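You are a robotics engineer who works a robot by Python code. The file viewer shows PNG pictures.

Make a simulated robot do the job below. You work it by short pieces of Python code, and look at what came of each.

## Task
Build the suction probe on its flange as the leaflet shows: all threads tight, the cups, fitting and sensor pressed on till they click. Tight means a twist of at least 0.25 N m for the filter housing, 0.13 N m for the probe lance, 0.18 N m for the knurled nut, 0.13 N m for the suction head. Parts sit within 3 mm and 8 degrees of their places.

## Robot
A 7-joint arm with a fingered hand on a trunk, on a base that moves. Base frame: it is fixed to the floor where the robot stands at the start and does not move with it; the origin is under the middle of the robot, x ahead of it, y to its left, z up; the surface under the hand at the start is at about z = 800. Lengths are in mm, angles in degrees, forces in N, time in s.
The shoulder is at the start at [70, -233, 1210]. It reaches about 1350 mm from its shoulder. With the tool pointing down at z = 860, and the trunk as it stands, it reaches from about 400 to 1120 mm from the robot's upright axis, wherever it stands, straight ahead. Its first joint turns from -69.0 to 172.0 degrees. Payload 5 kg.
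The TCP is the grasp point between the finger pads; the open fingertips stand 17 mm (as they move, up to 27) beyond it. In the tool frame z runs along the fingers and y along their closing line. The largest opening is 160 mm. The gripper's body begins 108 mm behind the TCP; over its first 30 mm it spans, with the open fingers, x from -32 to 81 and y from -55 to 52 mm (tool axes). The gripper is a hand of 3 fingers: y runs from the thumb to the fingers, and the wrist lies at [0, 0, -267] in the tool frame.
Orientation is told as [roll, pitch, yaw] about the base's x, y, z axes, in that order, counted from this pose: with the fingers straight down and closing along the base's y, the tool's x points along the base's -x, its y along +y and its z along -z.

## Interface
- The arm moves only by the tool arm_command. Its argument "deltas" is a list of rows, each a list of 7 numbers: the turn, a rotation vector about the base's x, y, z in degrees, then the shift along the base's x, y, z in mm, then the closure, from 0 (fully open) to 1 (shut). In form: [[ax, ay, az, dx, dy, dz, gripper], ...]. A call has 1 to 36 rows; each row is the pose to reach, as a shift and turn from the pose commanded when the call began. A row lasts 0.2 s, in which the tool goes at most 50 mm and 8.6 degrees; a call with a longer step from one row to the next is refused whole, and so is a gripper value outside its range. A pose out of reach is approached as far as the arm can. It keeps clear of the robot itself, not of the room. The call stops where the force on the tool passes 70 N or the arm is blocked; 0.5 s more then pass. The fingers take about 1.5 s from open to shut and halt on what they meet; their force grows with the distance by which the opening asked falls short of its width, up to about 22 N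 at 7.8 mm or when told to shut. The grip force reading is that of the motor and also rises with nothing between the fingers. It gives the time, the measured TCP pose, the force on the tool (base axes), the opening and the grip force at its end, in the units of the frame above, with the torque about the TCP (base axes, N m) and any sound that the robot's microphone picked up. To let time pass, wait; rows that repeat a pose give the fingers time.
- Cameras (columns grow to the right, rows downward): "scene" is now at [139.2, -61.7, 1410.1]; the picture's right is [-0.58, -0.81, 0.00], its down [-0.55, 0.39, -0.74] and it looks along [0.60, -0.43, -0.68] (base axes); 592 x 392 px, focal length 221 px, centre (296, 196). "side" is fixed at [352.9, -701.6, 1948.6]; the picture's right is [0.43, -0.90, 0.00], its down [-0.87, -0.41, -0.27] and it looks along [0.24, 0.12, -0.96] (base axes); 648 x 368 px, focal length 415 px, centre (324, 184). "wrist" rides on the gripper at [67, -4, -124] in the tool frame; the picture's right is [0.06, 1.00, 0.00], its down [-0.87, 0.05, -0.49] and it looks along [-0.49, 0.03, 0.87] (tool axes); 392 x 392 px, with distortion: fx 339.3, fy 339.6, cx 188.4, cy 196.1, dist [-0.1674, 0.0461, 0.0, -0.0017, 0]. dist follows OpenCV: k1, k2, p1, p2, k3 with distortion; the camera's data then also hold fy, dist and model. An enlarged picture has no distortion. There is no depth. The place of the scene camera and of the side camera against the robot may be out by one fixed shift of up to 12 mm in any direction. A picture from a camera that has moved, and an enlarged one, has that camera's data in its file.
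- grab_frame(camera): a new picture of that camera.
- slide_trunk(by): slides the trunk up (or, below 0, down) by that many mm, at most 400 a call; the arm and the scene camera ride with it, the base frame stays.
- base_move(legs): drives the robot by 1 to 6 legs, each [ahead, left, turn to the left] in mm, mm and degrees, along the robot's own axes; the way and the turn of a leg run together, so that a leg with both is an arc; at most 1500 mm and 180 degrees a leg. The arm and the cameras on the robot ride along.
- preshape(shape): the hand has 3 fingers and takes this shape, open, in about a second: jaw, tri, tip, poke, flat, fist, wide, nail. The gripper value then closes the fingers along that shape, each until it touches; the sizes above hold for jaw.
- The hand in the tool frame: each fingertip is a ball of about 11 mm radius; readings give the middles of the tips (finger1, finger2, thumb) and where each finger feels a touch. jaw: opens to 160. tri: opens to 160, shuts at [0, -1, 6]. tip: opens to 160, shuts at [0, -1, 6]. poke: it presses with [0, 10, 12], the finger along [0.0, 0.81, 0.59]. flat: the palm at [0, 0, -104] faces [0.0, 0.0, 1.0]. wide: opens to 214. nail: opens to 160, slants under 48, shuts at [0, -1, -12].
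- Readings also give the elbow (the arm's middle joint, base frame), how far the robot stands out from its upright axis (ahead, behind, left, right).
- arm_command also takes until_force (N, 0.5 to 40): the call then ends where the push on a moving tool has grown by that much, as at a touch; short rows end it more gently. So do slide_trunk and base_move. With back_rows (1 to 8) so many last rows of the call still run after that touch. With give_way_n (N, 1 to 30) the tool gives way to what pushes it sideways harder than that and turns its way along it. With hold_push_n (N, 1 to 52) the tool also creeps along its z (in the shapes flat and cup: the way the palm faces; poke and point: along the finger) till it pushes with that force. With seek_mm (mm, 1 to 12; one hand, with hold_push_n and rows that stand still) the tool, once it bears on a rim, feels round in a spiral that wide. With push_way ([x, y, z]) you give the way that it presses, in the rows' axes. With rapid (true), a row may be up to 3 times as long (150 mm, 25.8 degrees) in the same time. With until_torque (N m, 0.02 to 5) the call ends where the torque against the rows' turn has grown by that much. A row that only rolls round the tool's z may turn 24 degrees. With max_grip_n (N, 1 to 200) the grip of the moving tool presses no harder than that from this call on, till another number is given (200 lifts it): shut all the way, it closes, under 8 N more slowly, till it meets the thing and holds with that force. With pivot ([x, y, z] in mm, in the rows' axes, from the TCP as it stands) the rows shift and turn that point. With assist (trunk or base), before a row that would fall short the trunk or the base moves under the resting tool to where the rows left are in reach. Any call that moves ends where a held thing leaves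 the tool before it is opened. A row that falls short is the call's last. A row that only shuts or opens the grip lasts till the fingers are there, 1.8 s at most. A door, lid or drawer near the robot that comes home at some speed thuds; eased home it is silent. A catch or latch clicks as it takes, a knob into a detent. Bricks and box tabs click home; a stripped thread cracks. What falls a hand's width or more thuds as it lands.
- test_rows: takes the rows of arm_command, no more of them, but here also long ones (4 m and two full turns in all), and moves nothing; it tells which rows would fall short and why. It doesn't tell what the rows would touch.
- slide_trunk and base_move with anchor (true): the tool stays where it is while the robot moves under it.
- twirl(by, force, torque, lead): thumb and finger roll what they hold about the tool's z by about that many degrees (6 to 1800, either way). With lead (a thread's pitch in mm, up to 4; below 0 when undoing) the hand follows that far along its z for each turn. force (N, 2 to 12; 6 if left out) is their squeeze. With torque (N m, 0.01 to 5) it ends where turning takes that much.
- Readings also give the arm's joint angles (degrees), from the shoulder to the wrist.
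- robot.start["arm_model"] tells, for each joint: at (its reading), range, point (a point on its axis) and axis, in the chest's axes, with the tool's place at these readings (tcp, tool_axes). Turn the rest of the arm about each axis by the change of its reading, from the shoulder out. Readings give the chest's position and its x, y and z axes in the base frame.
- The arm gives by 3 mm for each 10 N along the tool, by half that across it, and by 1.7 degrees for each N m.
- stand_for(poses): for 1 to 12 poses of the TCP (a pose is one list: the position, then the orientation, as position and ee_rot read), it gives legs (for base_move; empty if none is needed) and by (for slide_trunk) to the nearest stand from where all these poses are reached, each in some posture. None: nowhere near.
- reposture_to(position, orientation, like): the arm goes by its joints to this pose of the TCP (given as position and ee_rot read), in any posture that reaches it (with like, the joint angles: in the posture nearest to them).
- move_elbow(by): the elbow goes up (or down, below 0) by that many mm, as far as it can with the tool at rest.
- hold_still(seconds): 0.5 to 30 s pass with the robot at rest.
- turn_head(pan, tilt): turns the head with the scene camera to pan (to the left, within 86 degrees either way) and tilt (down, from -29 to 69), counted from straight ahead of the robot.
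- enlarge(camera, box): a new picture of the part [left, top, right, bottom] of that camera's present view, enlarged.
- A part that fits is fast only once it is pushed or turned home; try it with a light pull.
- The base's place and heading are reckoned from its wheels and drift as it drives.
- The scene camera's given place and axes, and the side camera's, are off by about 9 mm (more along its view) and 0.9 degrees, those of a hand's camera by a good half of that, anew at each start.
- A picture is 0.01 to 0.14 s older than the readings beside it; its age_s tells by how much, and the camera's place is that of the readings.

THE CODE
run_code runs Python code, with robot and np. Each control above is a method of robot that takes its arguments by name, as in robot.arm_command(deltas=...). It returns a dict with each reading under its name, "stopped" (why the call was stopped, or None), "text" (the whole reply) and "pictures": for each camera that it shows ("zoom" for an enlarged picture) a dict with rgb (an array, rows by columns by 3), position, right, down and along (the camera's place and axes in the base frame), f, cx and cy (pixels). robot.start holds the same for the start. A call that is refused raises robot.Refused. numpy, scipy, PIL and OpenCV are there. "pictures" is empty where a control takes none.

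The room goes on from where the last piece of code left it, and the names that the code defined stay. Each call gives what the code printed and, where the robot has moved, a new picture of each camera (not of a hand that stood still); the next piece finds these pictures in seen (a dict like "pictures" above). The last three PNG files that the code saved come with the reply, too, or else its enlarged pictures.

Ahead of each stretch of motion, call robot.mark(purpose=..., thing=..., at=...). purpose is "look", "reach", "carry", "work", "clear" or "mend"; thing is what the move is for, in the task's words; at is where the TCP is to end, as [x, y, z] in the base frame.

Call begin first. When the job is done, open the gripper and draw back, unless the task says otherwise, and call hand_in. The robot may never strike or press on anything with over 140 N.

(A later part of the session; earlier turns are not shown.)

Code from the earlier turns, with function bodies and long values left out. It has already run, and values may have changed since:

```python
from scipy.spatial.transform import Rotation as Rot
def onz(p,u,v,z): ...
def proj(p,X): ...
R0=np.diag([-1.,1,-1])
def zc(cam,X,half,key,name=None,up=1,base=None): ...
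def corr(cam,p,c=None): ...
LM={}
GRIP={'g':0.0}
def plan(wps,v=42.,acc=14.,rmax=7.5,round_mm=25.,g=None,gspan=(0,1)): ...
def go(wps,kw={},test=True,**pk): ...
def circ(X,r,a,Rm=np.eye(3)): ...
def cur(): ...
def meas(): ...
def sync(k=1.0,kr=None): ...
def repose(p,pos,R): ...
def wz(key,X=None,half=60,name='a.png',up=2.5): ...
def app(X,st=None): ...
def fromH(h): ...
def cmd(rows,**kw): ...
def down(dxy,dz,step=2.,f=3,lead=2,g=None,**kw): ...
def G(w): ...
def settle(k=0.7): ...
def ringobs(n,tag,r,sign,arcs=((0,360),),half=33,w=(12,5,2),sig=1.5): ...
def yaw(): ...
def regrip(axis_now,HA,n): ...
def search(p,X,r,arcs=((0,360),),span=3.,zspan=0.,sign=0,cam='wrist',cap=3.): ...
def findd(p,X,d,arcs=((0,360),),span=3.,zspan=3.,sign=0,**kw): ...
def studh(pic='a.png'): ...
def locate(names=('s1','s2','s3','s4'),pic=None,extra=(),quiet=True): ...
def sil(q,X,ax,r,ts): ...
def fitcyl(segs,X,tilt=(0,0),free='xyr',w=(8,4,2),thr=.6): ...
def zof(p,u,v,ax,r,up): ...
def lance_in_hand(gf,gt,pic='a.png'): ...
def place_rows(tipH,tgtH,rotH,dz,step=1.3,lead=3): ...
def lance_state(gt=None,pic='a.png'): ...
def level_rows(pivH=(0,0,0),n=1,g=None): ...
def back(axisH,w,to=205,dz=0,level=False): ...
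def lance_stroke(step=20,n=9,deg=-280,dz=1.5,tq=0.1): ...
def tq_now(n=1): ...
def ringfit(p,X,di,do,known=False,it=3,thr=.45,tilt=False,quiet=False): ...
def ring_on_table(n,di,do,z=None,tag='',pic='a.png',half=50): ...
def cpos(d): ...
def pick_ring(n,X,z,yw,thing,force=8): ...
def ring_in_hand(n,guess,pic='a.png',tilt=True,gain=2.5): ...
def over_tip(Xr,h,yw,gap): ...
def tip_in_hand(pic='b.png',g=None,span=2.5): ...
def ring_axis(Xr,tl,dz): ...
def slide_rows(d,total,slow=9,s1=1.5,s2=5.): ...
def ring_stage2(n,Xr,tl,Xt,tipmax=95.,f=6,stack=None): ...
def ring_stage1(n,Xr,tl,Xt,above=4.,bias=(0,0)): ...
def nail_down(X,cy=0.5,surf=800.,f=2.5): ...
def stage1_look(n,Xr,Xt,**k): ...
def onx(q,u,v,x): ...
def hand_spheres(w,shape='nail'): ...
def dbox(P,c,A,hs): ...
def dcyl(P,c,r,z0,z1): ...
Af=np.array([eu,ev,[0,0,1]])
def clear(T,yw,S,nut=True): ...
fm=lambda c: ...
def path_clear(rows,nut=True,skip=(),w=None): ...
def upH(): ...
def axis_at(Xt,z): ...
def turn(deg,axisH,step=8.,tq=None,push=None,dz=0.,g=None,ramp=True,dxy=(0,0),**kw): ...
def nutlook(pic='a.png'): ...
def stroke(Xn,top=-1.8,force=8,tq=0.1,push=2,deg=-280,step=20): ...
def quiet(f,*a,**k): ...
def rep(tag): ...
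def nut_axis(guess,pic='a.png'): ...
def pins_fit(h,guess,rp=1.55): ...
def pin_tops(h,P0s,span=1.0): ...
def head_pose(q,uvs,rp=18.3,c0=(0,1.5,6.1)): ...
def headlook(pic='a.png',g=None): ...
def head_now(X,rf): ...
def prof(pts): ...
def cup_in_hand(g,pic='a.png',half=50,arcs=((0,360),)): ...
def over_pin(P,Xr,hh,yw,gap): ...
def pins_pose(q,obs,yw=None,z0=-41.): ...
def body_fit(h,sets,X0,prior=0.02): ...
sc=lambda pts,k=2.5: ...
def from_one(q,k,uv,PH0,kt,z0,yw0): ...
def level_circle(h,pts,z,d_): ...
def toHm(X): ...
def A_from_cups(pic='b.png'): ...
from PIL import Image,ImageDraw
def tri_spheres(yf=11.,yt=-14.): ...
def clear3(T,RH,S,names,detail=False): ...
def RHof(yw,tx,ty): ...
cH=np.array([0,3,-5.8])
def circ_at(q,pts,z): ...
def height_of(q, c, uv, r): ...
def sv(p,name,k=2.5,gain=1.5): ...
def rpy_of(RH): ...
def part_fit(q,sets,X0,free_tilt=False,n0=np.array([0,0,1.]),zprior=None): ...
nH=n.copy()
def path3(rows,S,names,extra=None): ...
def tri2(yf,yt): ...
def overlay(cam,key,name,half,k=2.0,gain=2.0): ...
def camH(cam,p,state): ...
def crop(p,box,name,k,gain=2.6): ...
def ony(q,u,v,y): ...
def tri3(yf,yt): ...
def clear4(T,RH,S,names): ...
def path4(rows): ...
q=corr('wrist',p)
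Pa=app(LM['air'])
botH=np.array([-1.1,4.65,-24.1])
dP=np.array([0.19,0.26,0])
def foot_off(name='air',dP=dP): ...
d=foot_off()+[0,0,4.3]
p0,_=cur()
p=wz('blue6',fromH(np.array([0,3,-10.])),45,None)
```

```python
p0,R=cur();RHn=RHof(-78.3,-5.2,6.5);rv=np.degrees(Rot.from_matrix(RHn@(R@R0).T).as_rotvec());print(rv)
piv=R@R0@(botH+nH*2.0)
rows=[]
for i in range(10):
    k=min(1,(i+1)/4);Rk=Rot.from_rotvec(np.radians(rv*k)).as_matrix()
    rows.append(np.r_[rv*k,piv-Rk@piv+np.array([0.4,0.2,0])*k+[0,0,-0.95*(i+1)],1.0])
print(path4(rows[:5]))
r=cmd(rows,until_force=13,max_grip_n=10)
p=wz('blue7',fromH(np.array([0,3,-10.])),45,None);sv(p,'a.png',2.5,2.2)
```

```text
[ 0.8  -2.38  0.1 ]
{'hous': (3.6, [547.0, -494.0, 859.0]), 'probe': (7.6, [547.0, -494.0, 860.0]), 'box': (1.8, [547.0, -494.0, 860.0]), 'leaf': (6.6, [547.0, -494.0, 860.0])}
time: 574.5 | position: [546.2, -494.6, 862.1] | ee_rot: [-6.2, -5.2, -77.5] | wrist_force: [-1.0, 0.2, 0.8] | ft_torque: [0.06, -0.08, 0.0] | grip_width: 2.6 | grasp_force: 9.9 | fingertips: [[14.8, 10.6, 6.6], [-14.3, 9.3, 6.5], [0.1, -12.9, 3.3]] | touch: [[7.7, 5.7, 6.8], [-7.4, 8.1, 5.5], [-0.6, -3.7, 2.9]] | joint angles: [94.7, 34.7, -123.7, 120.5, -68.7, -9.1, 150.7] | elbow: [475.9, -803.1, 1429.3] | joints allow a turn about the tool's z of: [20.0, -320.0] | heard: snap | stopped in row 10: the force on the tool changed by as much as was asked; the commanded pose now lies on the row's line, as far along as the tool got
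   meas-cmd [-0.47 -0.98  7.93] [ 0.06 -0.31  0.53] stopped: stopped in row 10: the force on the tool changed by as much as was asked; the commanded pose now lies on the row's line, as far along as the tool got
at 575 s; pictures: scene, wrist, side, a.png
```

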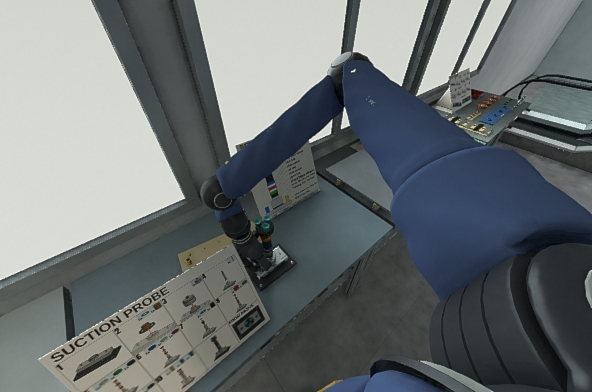

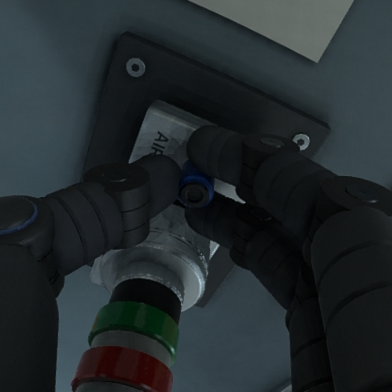

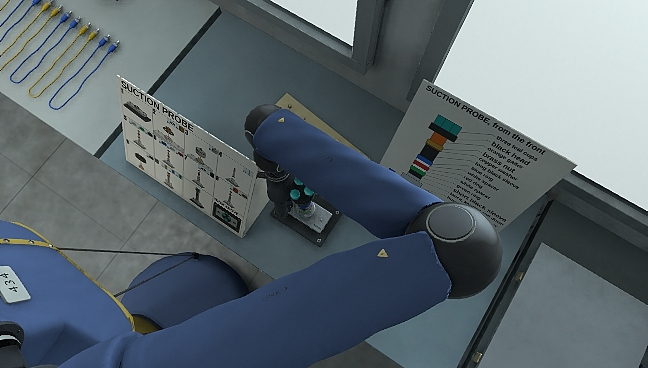

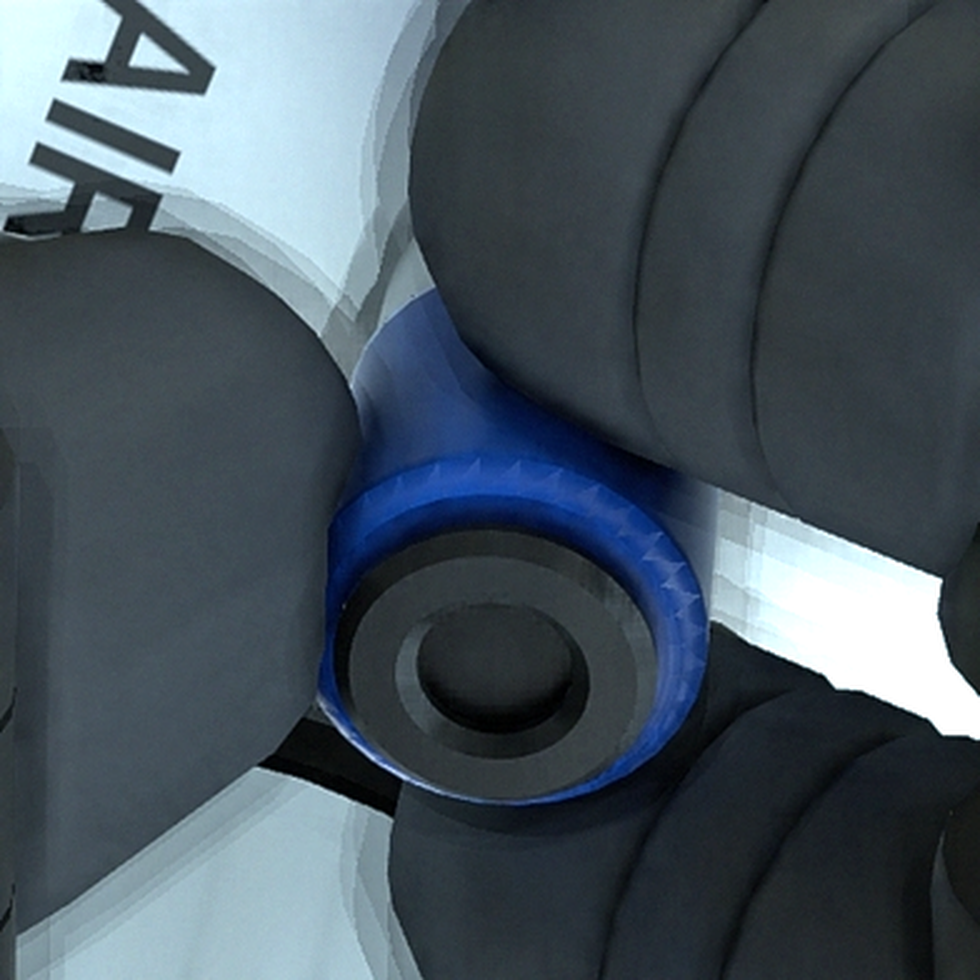

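```python
r=cmd([[0,0,0,0,0,z,1.0] for z in [0.7,1.4,2.0,2.0,2.0]])
p=wz('blue8',fromH(np.array([0,3,-10.])),45,None);sv(p,'a.png',2.5,2.2)
```

```text
time: 575.6 | position: [546.5, -494.4, 862.3] | ee_rot: [-6.4, -5.3, -77.5] | wrist_force: [-3.0, -3.0, 0.5] | mean force: [-2.56, -2.32, -0.5] | ft_torque: [0.0, 0.01, 0.0] | grip_width: 2.4 | grasp_force: 9.5 | fingertips: [[15.1, 8.3, 6.3], [-14.3, 9.3, 6.5], [0.1, -12.9, 3.3]] | touch: [[8.2, 6.2, 6.7], [-7.2, 7.1, 4.8], [0.2, -3.9, 4.3]] | joint angles: [94.7, 34.6, -123.7, 120.3, -68.8, -8.9, 150.8] | elbow: [473.3, -803.9, 1430.1] | joints allow a turn about the tool's z of: [20.0, -320.0]
   meas-cmd [-0.17 -0.78 -1.8 ] [-0.08 -0.14  0.52] stopped: None
at 576 s; pictures: scene, wrist, side, a.png
```

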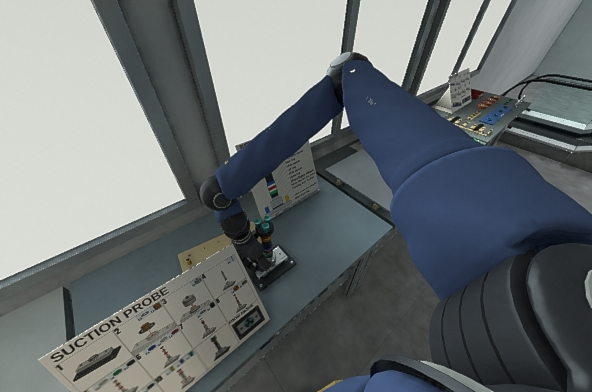

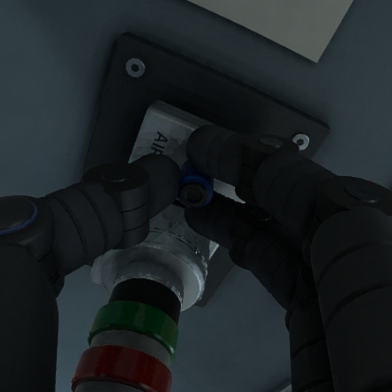

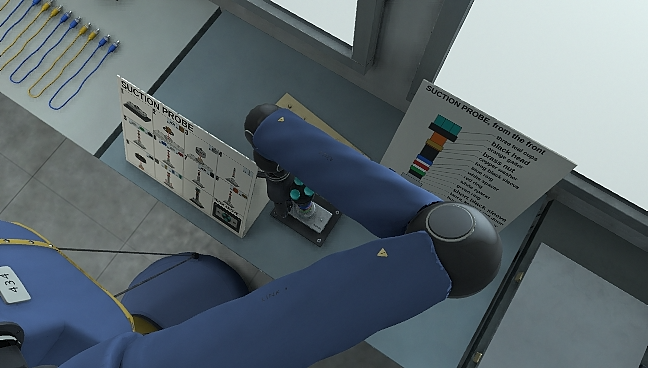

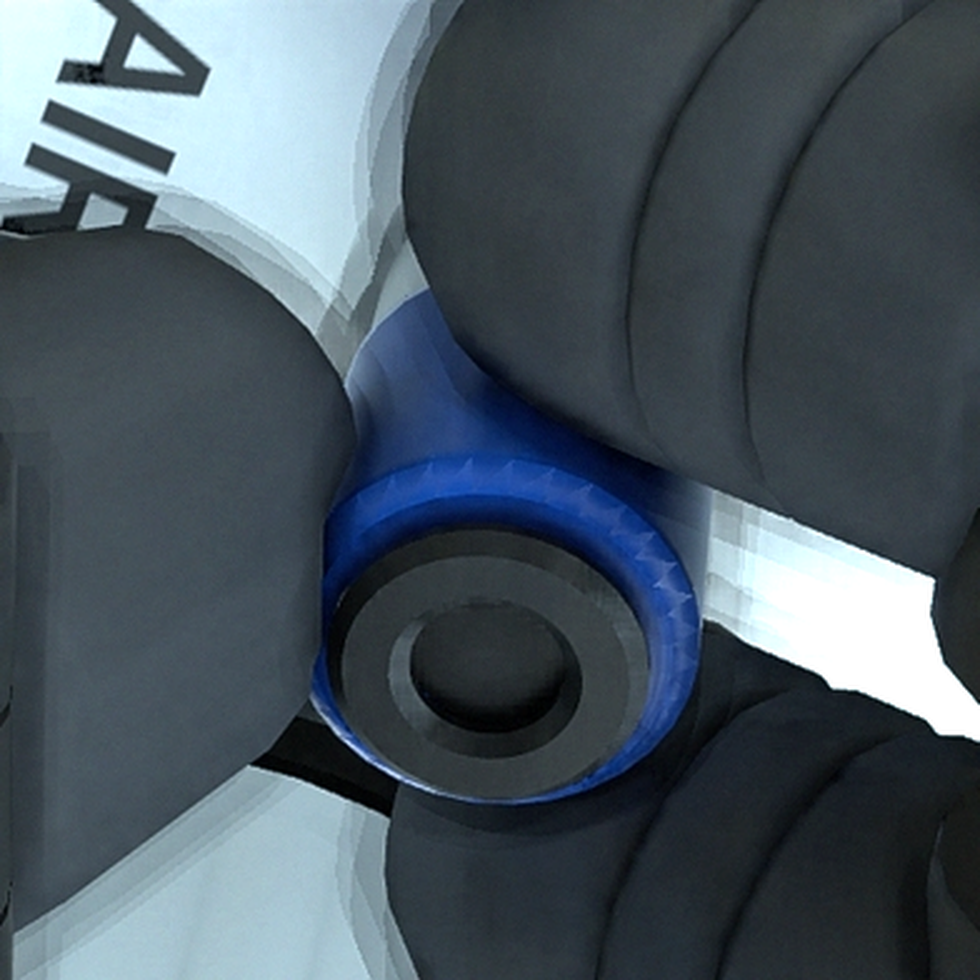

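```python
r=cmd([[0,0,0,-0.6*k,-0.5*k,z,1.0] for k,z in [(0.5,0.8),(1,1.7),(1,1.7),(1,1.7)]])
p=wz('blue9',fromH(np.array([0,3,-10.])),45,None);sv(p,'a.png',2.5,2.2)
```

```text
time: 576.5 | position: [546.0, -494.1, 862.6] | ee_rot: [-6.4, -5.3, -77.5] | wrist_force: [-1.8, -1.7, -7.2] | mean force: [-2.23, -1.04, -6.55] | ft_torque: [0.06, 0.01, -0.02] | grip_width: 2.0 | grasp_force: 10.0 | fingertips: [[15.7, 9.6, 6.6], [-15.0, 10.5, 6.1], [-0.2, -13.0, 5.1]] | touch: [[6.9, 5.6, 7.5], [-7.2, 8.1, 5.5], [0.1, -4.2, 3.8]] | joint angles: [94.8, 34.7, -123.6, 120.5, -68.9, -8.9, 150.8] | elbow: [476.1, -805.8, 1430.8] | joints allow a turn about the tool's z of: [20.0, -320.0]
   meas-cmd [-0.07  0.02 -3.2 ] [-0.08 -0.14  0.52] stopped: None
at 577 s; pictures: scene, wrist, side, a.png
```

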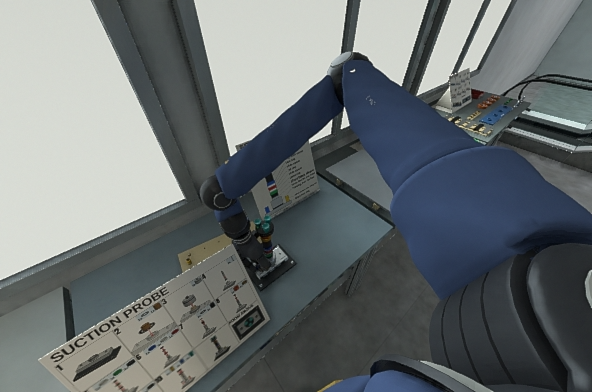

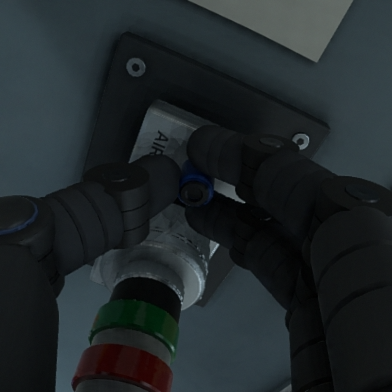

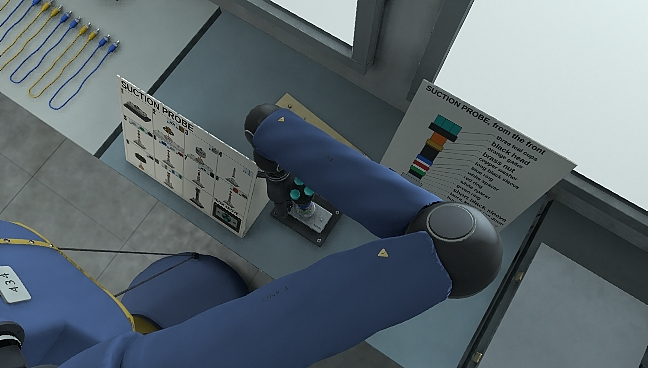

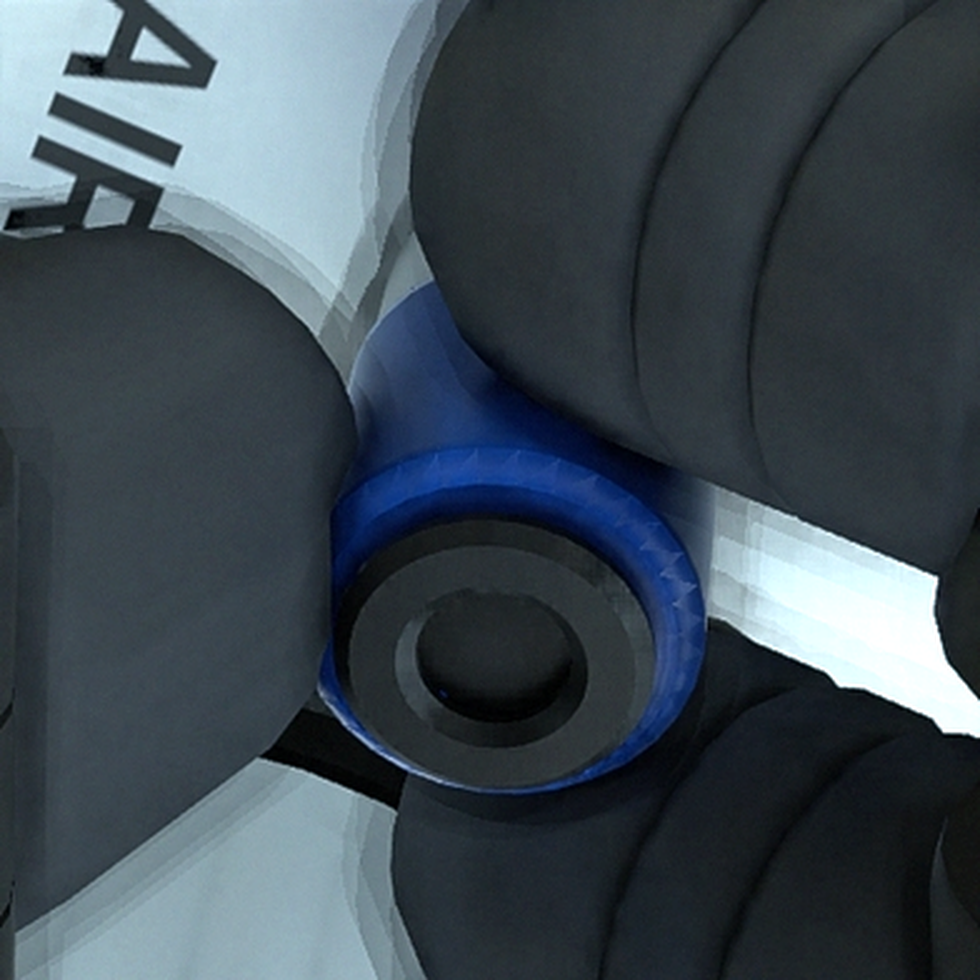

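```python
robot.mark(purpose='clear',thing='blue fitting',at=[610,-490,890])
r=cmd([[0,0,0,0,0,-2.0,1.0],[0,0,0,0,0,-2.0,G(28)]],max_grip_n=8)
sync(0.6,0)
OFF=np.array([1.9,-0.7,0.9])
def path5(rows,parts=('air',)):
    p0,R=cur();prev=np.r_[np.zeros(6),GRIP['g']];worst={}
    for r_ in rows:
        for t in (.5,1):
            q=prev*(1-t)+np.array(r_)*t;RH=Rot.from_rotvec(np.radians(q[:3])).as_matrix()@R@R0
            w=160*(1-q[6]);S_,nm=tri3(max(10.3,w/2+11),min(-13,-w/2-12));T=p0+q[3:6]+OFF
            c=clear4(T,RH,S_,nm);P=T+S_[:,:3]@RH.T
            for n_ in parts: c[n_]=(dcyl(P,LM[n_],8,836,864)-S_[:,3]).min()
            c['block']=(dbox(P,np.array([544,-544.5,822.]),Af,np.array([70,32,14.6]))-S_[:,3]).min()
            for k,v in c.items():
                if k not in worst or v<worst[k][0]: worst[k]=(round(float(v),1),np.round(p0+q[3:6]).tolist())
        prev=np.array(r_)
    return worst
p0,_=cur();r1=rpy_of(RHof(-78.3,-6,11))
wps=[(p0+[1.5,0.5,8],rpy_of(RHof(-78.3,-5.7,9))),(p0+[5,1.5,17],r1),(p0+[18,2.5,23],r1),(p0+[45,3,25],r1)]
rows=plan(wps,v=5,acc=2.5,round_mm=3,rmax=1.5,g=G(33),gspan=(0.1,0.4));print(len(rows),path5(rows))
```

```text
time: 577.8 | position: [546.2, -494.0, 863.0] | ee_rot: [-6.4, -5.3, -77.4] | wrist_force: [0.6, 0.7, 0.6] | ft_torque: [0.02, 0.0, -0.01] | grip_width: 27.5 | grasp_force: 0.1 | fingertips: [[14.5, 25.1, 6.6], [-15.3, 24.0, 6.2], [-0.5, -25.6, 4.8]] | joint angles: [94.7, 34.7, -123.6, 120.4, -68.9, -9.0, 150.7] | elbow: [474.4, -807.2, 1429.8] | joints allow a turn about the tool's z of: [20.0, -320.0]
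   meas-cmd [ 0.13  0.12 -0.8 ] [-0.08 -0.14  0.62] stopped: None
13 {'hous': (12.0, [548.0, -493.0, 873.0]), 'probe': (5.2, [546.0, -494.0, 864.0]), 'box': (0.6, [547.0, -494.0, 868.0]), 'leaf': (6.3, [546.0, -494.0, 864.0]), 'air': (8.2, [546.0, -494.0, 864.0]), 'block': (7.2, [546.0, -494.0, 864.0])}
at 578 s; pictures: scene, wrist, side
```

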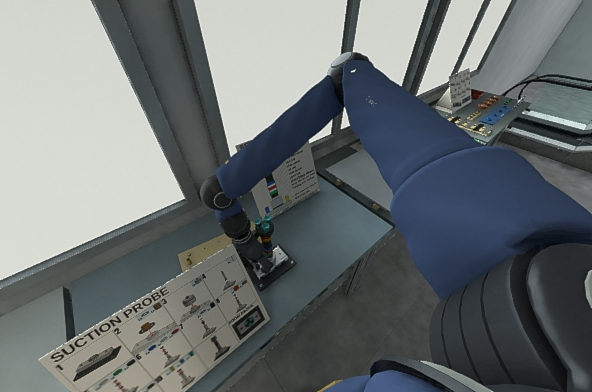

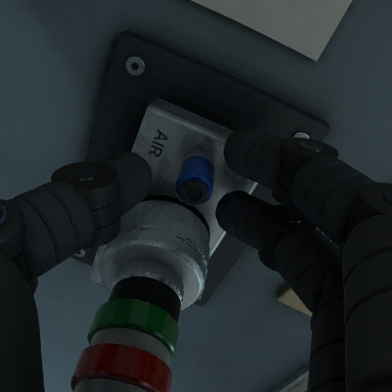

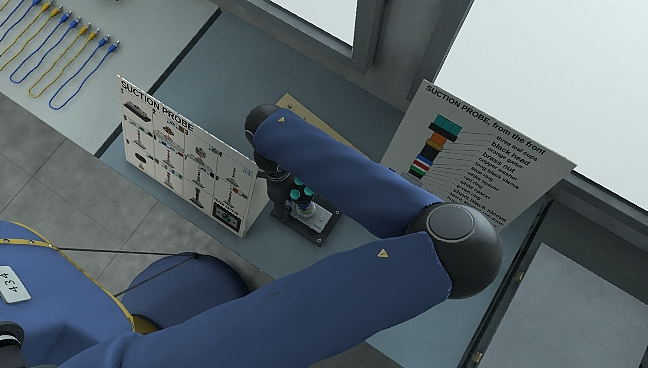

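```python
got=locate(('s1','s2','s3','s4'),None);Pa=app(LM['air']);print(Pa)
p=wz('blue10',fromH(np.array([0,3,-10.])),45,None);sv(p,'a.png',2.5,2.0)
q=corr('wrist',p);im=Image.open('a.png');d=ImageDraw.Draw(im)
for hz,r_ in ((0,7.55),(8.6,8),(24.1,8),(27.3,5.5)):
    for u,v in proj(q,circ(Pa+dP+[0,0,-8.2+hz],r_,np.radians(np.arange(0,360,10))))*2.5: d.ellipse((u-1.5,v-1.5,u+1.5,v+1.5),fill=(0,255,0))
im.save('a.png')
p0,_=cur()
wps=[(p0+[2.5,0.7,4],rpy_of(RHof(-78.3,-5.7,9))),(p0+[6,1.5,16],r1),(p0+[18,2.5,23],r1),(p0+[48,4,26],r1)]
rows=plan(wps,v=5,acc=2.5,round_mm=3,rmax=1.5,g=G(33),gspan=(0.1,0.4));print(len(rows),path5(rows))
r=go(wps,v=5,acc=2.5,round_mm=3,rmax=1.5,g=G(33),gspan=(0.1,0.4),kw=dict(until_force=4))
```

```text
station [ 0.54  1.11  0.53 -0.03  0.01  0.  ] ['s2'] res 0.10487728860615182
[ 548.79 -494.26  844.58]
14 {'hous': (11.7, [550.0, -493.0, 872.0]), 'probe': (5.4, [547.0, -494.0, 864.0]), 'box': (2.2, [547.0, -494.0, 864.0]), 'leaf': (6.7, [547.0, -494.0, 864.0]), 'air': (7.3, [548.0, -493.0, 867.0]), 'block': (6.6, [547.0, -494.0, 864.0])}
time: 581.0 | position: [595.3, -492.2, 887.3] | ee_rot: [-10.6, -6.1, -77.1] | wrist_force: [-0.2, 0.2, 0.1] | ft_torque: [0.0, -0.02, 0.01] | grip_width: 31.1 | grasp_force: 0.0 | fingertips: [[15.0, 26.5, 6.1], [-15.5, 25.9, 6.6], [0.8, -27.8, 5.1]] | joint angles: [96.5, 30.8, -122.1, 113.1, -72.3, -0.3, 147.5] | elbow: [497.9, -773.0, 1451.3] | joints allow a turn about the tool's z of: [20.0, -320.0]
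   meas-cmd [ 1.15 -2.15 -2.02] [-0.04 -0.46  0.67] stopped: None
at 581 s; pictures: scene, wrist, side, a.png
```

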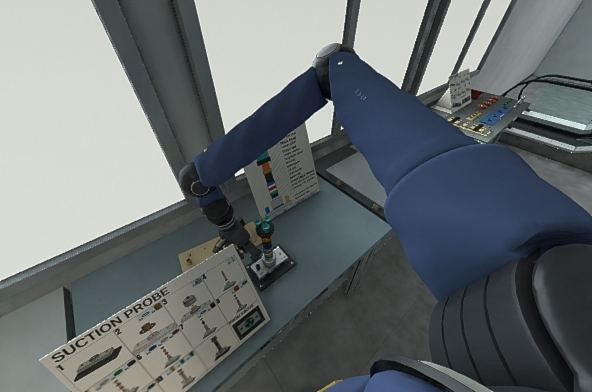

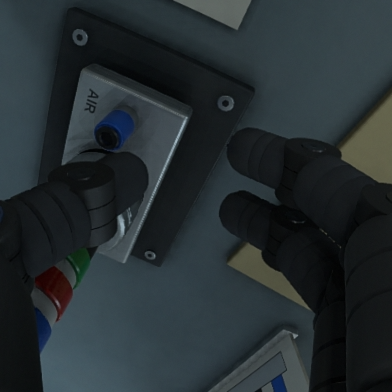

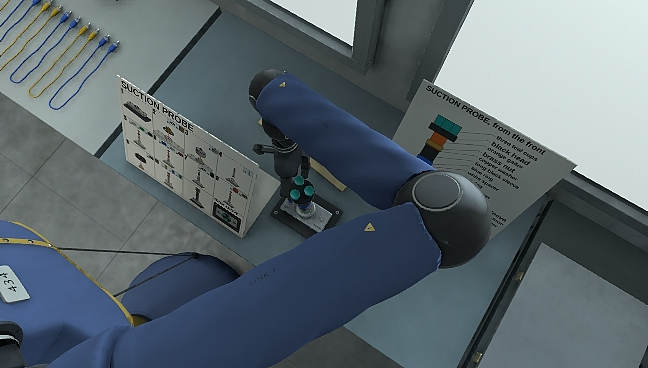

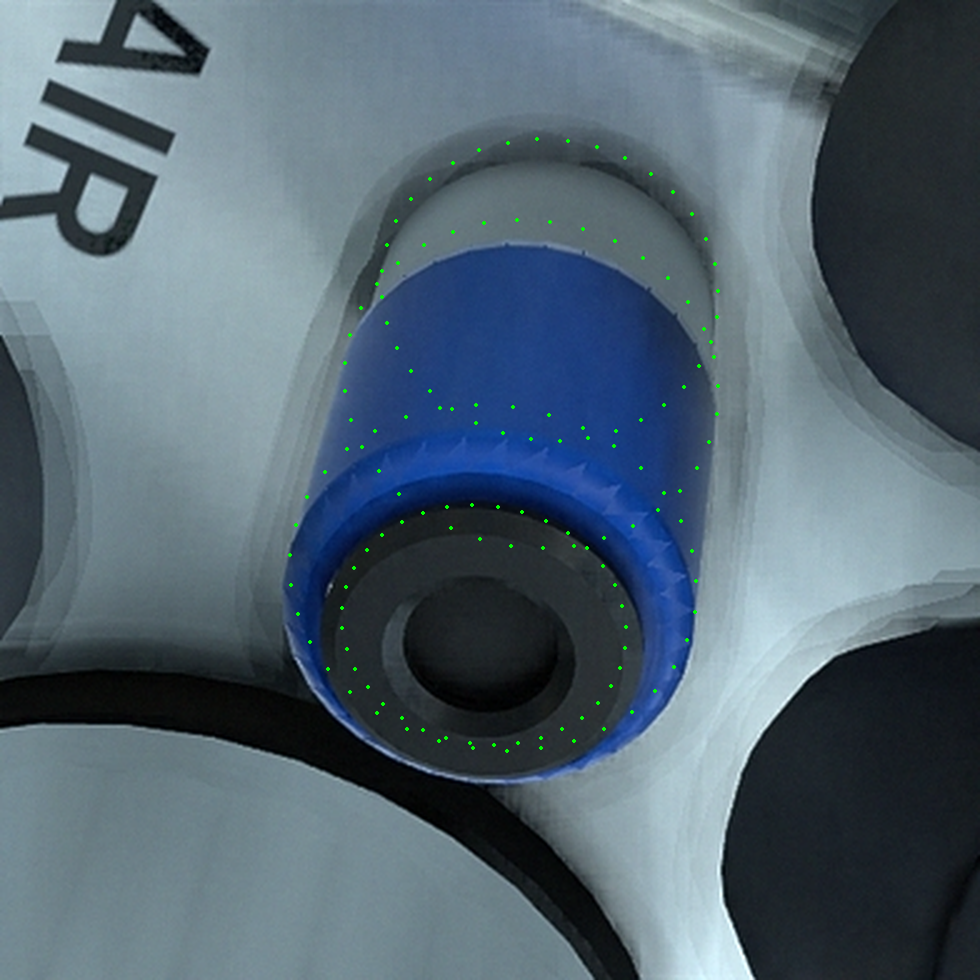

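```python
got=locate(('s1','s2','s3'),None);Pa=app(LM['air']);print(Pa)
p=wz('blue11',Pa+[0,0,4],40,None);sv(p,'a.png',2.5,1.8)
q=corr('wrist',p);im=Image.open('a.png');d=ImageDraw.Draw(im)
for hz,r_ in ((0,7.55),(8.6,8),(24.1,8),(27.3,5.5)):
    for u,v in proj(q,circ(Pa+dP+[0,0,-8.2+hz],r_,np.radians(np.arange(0,360,10))))*2.5: d.ellipse((u-1.5,v-1.5,u+1.5,v+1.5),fill=(0,255,0))
im.save('a.png')
zc('scene',LM['air']+[0,0,5],7,'_s','b.png',1.6);
```

```text
station [ 0.43  0.2   1.97 -0.11  0.22 -0.35] ['s1', 's2', 's3'] res 2.2414770553322874
[ 548.66 -493.69  846.24]
at 581 s; pictures: a.png, b.png
```

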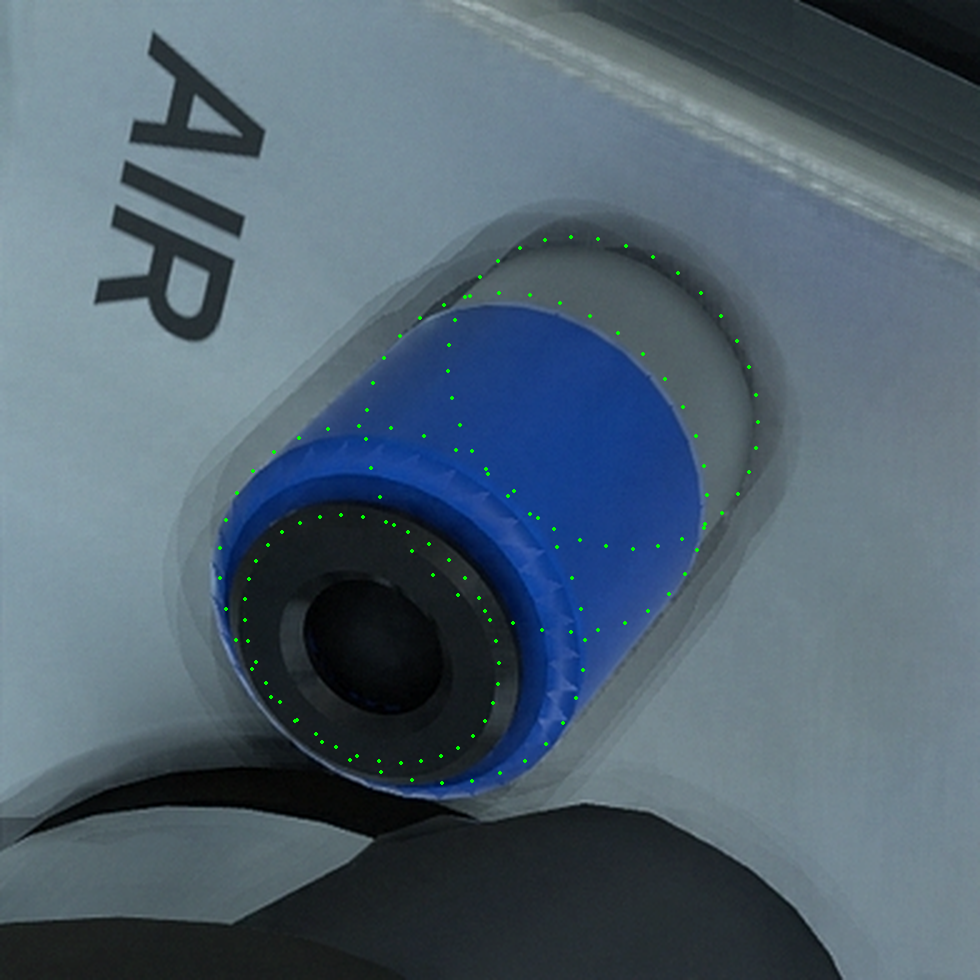

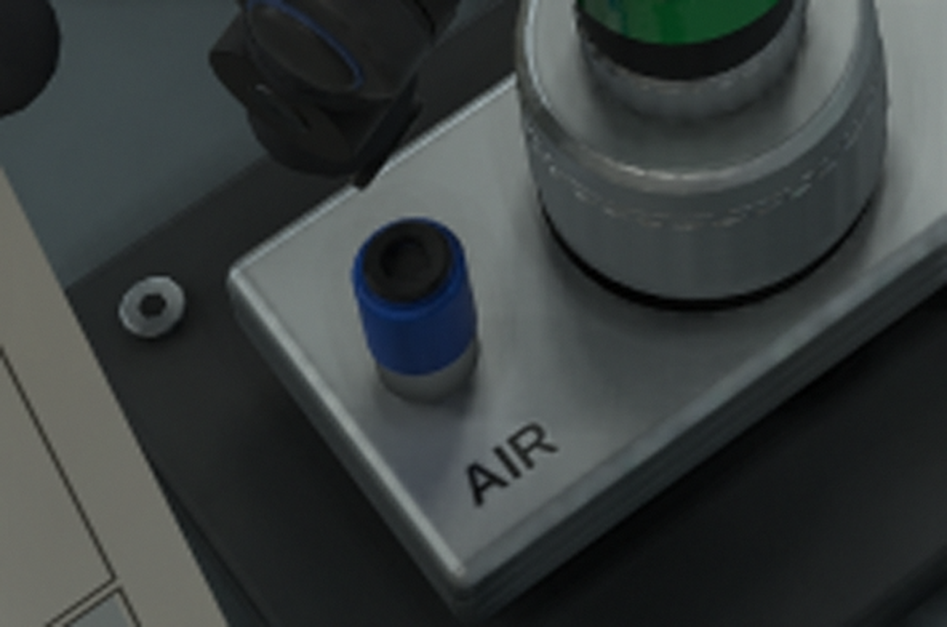

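```python
S,names=tri3(10.3,-13)
nH2=np.r_[np.radians([8.5,1.5]),1];nH2/=np.linalg.norm(nH2);bH2=np.array([0.1,4.2,-5.8])-19*nH2
for yw in (110,115,120):
  for tx,ty in ((-10,0),(-11,1),(-12,2),(-13,2),(-13,4),(-14,2)):
    RH=RHof(yw,tx,ty);print(yw,tx,ty,'lean %.1f'%np.degrees(np.arccos((RH@nH2)[2])),[{k:round(float(v),1) for k,v in clear4(np.r_[LM['sens'][:2],zf]-RH@bH2,RH,S,names).items() if k!='leaf'} for zf in (836.5,841,848.5)])
p0,R=cur()
for yw in (115,):
    RH=RHof(yw,-13,2);T=np.r_[LM['sens'][:2],848]-RH@bH2
    rows=[]
    for P_,RH_ in (((700,-470,930),RHof(-30,-8,6)),((776,-336,870),RHof(17,-11,2)),((776,-336,833),RHof(17,-11,2)),((690,-520,900),RHof(60,-12,2)),((640,-630,890),RHof(100,-13,2))):
        rows.append(list(np.r_[np.degrees(Rot.from_matrix(RH_@R0@R.T).as_rotvec()),np.array(P_)-p0,0.8]))
    rv=Rot.from_matrix(RH@R0@R.T).as_rotvec();a=np.linalg.norm(rv)
    if rv[2]<0: rv=rv/a*(a-2*np.pi)
    rows.append(list(np.r_[np.degrees(rv),T-p0,.8]));rows.append(list(np.r_[np.degrees(rv),T-p0-[0,0,18],.8]))
    print(robot.test_rows(deltas=rows)['text'])
```

```text
110 -10 0 lean 2.2 [{'hous': 4.9, 'probe': 13.8, 'box': 1.7}, {'hous': 4.9, 'probe': 12.7, 'box': -0.7}, {'hous': 4.9, 'probe': 11.2, 'box': -4.5}]
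110 -11 1 lean 3.6 [{'hous': 5.4, 'probe': 17.3, 'box': 4.0}, {'hous': 5.4, 'probe': 15.7, 'box': 0.4}, {'hous': 5.4, 'probe': 13.6, 'box': -0.9}]
110 -12 2 lean 5.0 [{'hous': 5.9, 'probe': 18.1, 'box': 6.4}, {'hous': 5.9, 'probe': 16.1, 'box': 4.3}, {'hous': 5.9, 'probe': 14.1, 'box': 3.4}]
110 -13 2 lean 5.7 [{'hous': 6.2, 'probe': 18.3, 'box': 8.6}, {'hous': 6.2, 'probe': 16.2, 'box': 7.2}, {'hous': 6.2, 'probe': 14.3, 'box': 6.2}]
110 -13 4 lean 7.1 [{'hous': 6.6, 'probe': 18.8, 'box': 11.5}, {'hous': 6.6, 'probe': 16.8, 'box': 10.4}, {'hous': 6.6, 'probe': 14.8, 'box': 8.9}]
110 -14 2 lean 6.6 [{'hous': 6.4, 'probe': 18.4, 'box': 11.2}, {'hous': 6.4, 'probe': 16.4, 'box': 10.1}, {'hous': 6.4, 'probe': 14.6, 'box': 8.5}]
115 -10 0 lean 2.2 [{'hous': 6.2, 'probe': 12.5, 'box': 2.0}, {'hous': 6.2, 'probe': 11.2, 'box': -0.7}, {'hous': 6.2, 'probe': 9.6, 'box': -4.6}]
115 -11 1 lean 3.6 [{'hous': 6.7, 'probe': 16.1, 'box': 4.0}, {'hous': 6.7, 'probe': 15.0, 'box': 0.4}, {'hous': 6.7, 'probe': 13.0, 'box': -0.8}]
115 -12 2 lean 5.0 [{'hous': 7.2, 'probe': 16.5, 'box': 6.5}, {'hous': 7.2, 'probe': 15.7, 'box': 4.5}, {'hous': 7.2, 'probe': 15.3, 'box': 3.6}]
115 -13 2 lean 5.7 [{'hous': 7.4, 'probe': 17.0, 'box': 8.6}, {'hous': 7.4, 'probe': 16.2, 'box': 7.2}, {'hous': 7.4, 'probe': 15.6, 'box': 6.2}]
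115 -13 4 lean 7.1 [{'hous': 7.9, 'probe': 16.8, 'box': 12.0}, {'hous': 7.9, 'probe': 16.2, 'box': 10.9}, {'hous': 7.9, 'probe': 15.9, 'box': 9.5}]
115 -14 2 lean 6.6 [{'hous': 7.7, 'probe': 17.5, 'box': 11.1}, {'hous': 7.7, 'probe': 16.7, 'box': 9.9}, {'hous': 7.7, 'probe': 15.8, 'box': 8.5}]
120 -10 0 lean 2.2 [{'hous': 3.9, 'probe': 11.0, 'box': 2.6}, {'hous': 3.9, 'probe': 9.6, 'box': -0.7}, {'hous': 4.1, 'probe': 8.0, 'box': -4.5}]
120 -11 1 lean 3.6 [{'hous': 4.5, 'probe': 13.1, 'box': 4.1}, {'hous': 4.5, 'probe': 12.7, 'box': 0.6}, {'hous': 4.6, 'probe': 11.2, 'box': -0.5}]
120 -12 2 lean 5.0 [{'hous': 5.0, 'probe': 13.6, 'box': 6.7}, {'hous': 5.0, 'probe': 13.2, 'box': 4.8}, {'hous': 5.2, 'probe': 13.0, 'box': 3.9}]
120 -13 2 lean 5.7 [{'hous': 5.5, 'probe': 14.2, 'box': 8.7}, {'hous': 5.5, 'probe': 13.7, 'box': 7.2}, {'hous': 5.6, 'probe': 13.5, 'box': 6.4}]
120 -13 4 lean 7.1 [{'hous': 5.7, 'probe': 14.1, 'box': 12.5}, {'hous': 5.7, 'probe': 13.8, 'box': 11.5}, {'hous': 5.9, 'probe': 13.7, 'box': 10.1}]
120 -14 2 lean 6.6 [{'hous': 6.0, 'probe': 14.8, 'box': 11.0}, {'hous': 6.0, 'probe': 14.2, 'box': 9.8}, {'hous': 6.1, 'probe': 14.0, 'box': 8.5}]
every row is in reach
fingertips at the last pose, as now bent (base frame): [[523.0, -619.0, 842.0], [511.0, -592.0, 849.0], [567.0, -583.0, 849.0]]
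at 581 s; pictures: scene, wrist, side
```

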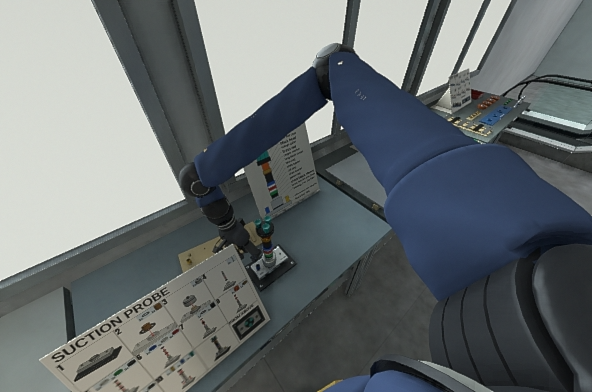

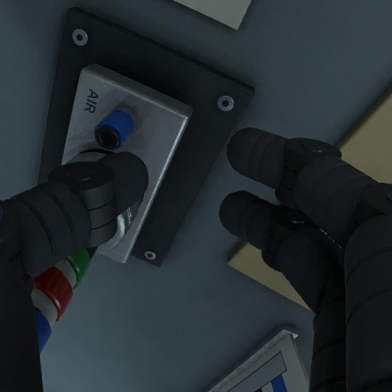

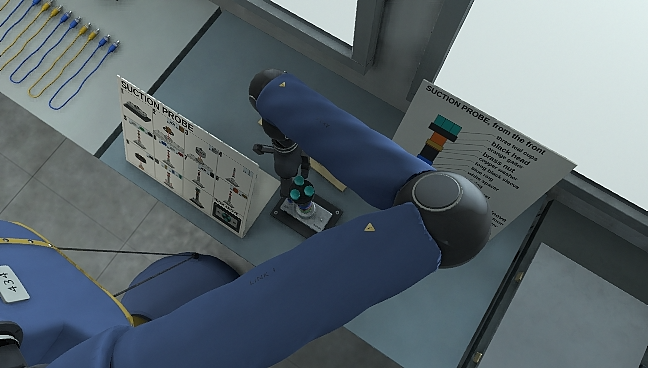

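```python
RHy=RHof(17,-11,3);ry=rpy_of(RHy)
LM['yellow']=np.array([776.4,-336.4,835.0])
Tg=np.r_[LM['yellow'][:2],807.7+19.3]-RHy@cH;T=Tg+[0,0,36]
sync(0.6,0);p0,_=cur()
wps=[(p0+[60,4,8],None),((735,-420,905),rpy_of(RHof(-30,-9,6))),(T+[-3,-5,22],ry),(T,ry)]
rows=plan(wps,g=G(24),round_mm=18);print(len(rows),path5(rows))
robot.mark(purpose='reach',thing='yellow sensor',at=list(np.round(Tg,1)))
r=go(wps,g=G(24),round_mm=18)
p=wz('yel3',LM['yellow']-[0,0,10],45,None);sv(p,'a.png',2.5,1.5)
```

```text
17 {'hous': (23.6, [601.0, -491.0, 889.0]), 'probe': (10.1, [601.0, -491.0, 889.0]), 'box': (54.2, [601.0, -491.0, 889.0]), 'leaf': (42.8, [601.0, -491.0, 889.0]), 'air': (20.9, [601.0, -491.0, 889.0]), 'block': (43.0, [601.0, -491.0, 889.0])}
time: 584.9 | position: [776.3, -338.9, 868.8] | ee_rot: [-2.8, -11.0, 17.4] | wrist_force: [0.4, 0.2, 0.2] | ft_torque: [0.01, -0.01, 0.05] | grip_width: 23.9 | grasp_force: 0.1 | fingertips: [[14.8, 22.4, 6.3], [-14.8, 22.7, 5.5], [-0.8, -24.0, 5.1]] | joint angles: [97.1, 18.0, -124.0, 101.2, -53.4, -10.1, 53.8] | elbow: [563.9, -671.1, 1454.6] | joints allow a turn about the tool's z of: [130.0, -230.0]
   meas-cmd [ 0.18  0.4  -0.04] [0.22 0.06 0.15] stopped: None
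at 585 s; pictures: scene, wrist, side, a.png
```

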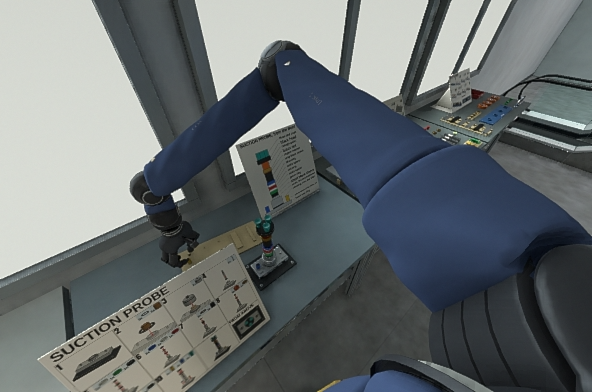

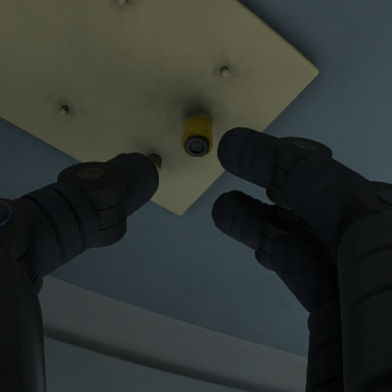

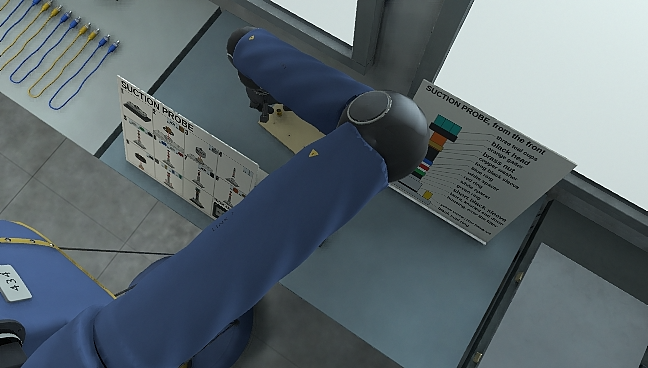

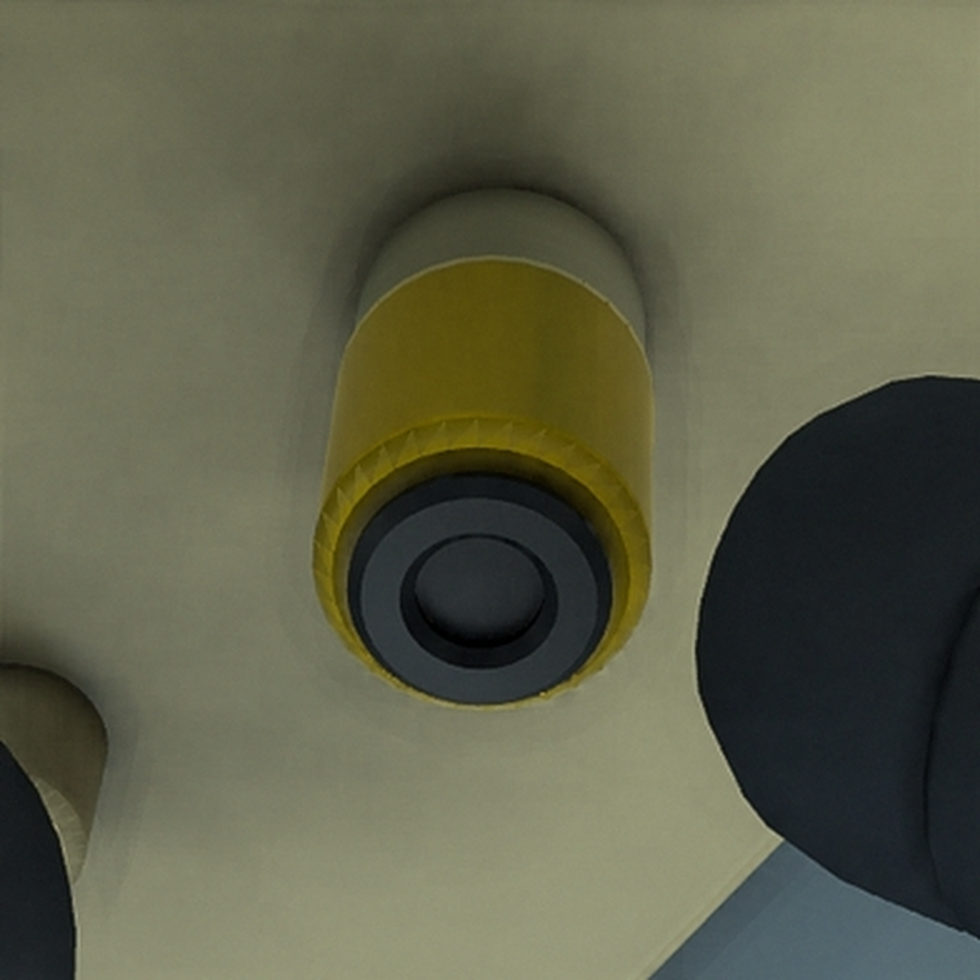

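```python
pm,Rm_=meas();q=corr('wrist',repose(p,pm,Rm_))
low=sc([(356,328),(410,279),(490,256),(560,270),(610,303),(648,365)])
bod=sc([(312,565),(335,485),(395,432),(480,414),(560,432),(625,485),(652,565),(630,645),(570,692),(490,710),(400,688),(340,635)])
bot=sc([(375,255),(425,207),(500,187),(570,204),(625,252)])
F,n=part_fit(q,[(8.6,16,low),(24.1,16,bod),(0,15.1,bot)],np.r_[LM['yellow'][:2],807.7])
sync(1.0,0);RHm=Rm_@R0
Tg=np.r_[F[:2],807.8+19.3]-RHm@np.array([0,3.4,-5.8]);print(Tg,Tg-pm)
r=go([(Tg,None)],v=10,acc=3.5,kw=dict(until_force=5))
p=wz('yel4',fromH(np.array([0,3,-10.])),45,None);sv(p,'a.png',2.5,1.5)
```

```text
foot [ 776.14 -335.93  807.88] axis deg [-0. -0.] res 0.17
[ 775.98 -339.24  832.95] [ -0.32  -0.34 -35.85]
time: 586.8 | position: [774.7, -338.6, 832.8] | ee_rot: [-2.8, -11.0, 17.3] | wrist_force: [0.2, 0.0, -0.7] | ft_torque: [-0.01, -0.01, 0.0] | grip_width: 23.9 | grasp_force: 0.0 | fingertips: [[14.8, 22.4, 6.3], [-14.8, 22.7, 5.5], [-0.8, -24.0, 5.1]] | joint angles: [94.2, 17.4, -125.1, 99.2, -51.5, -12.0, 52.5] | elbow: [564.6, -664.9, 1431.1] | joints allow a turn about the tool's z of: [130.0, -230.0]
   meas-cmd [-1.28  0.64 -0.15] [0.22 0.06 0.05] stopped: None
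at 587 s; pictures: scene, wrist, side, a.png
```

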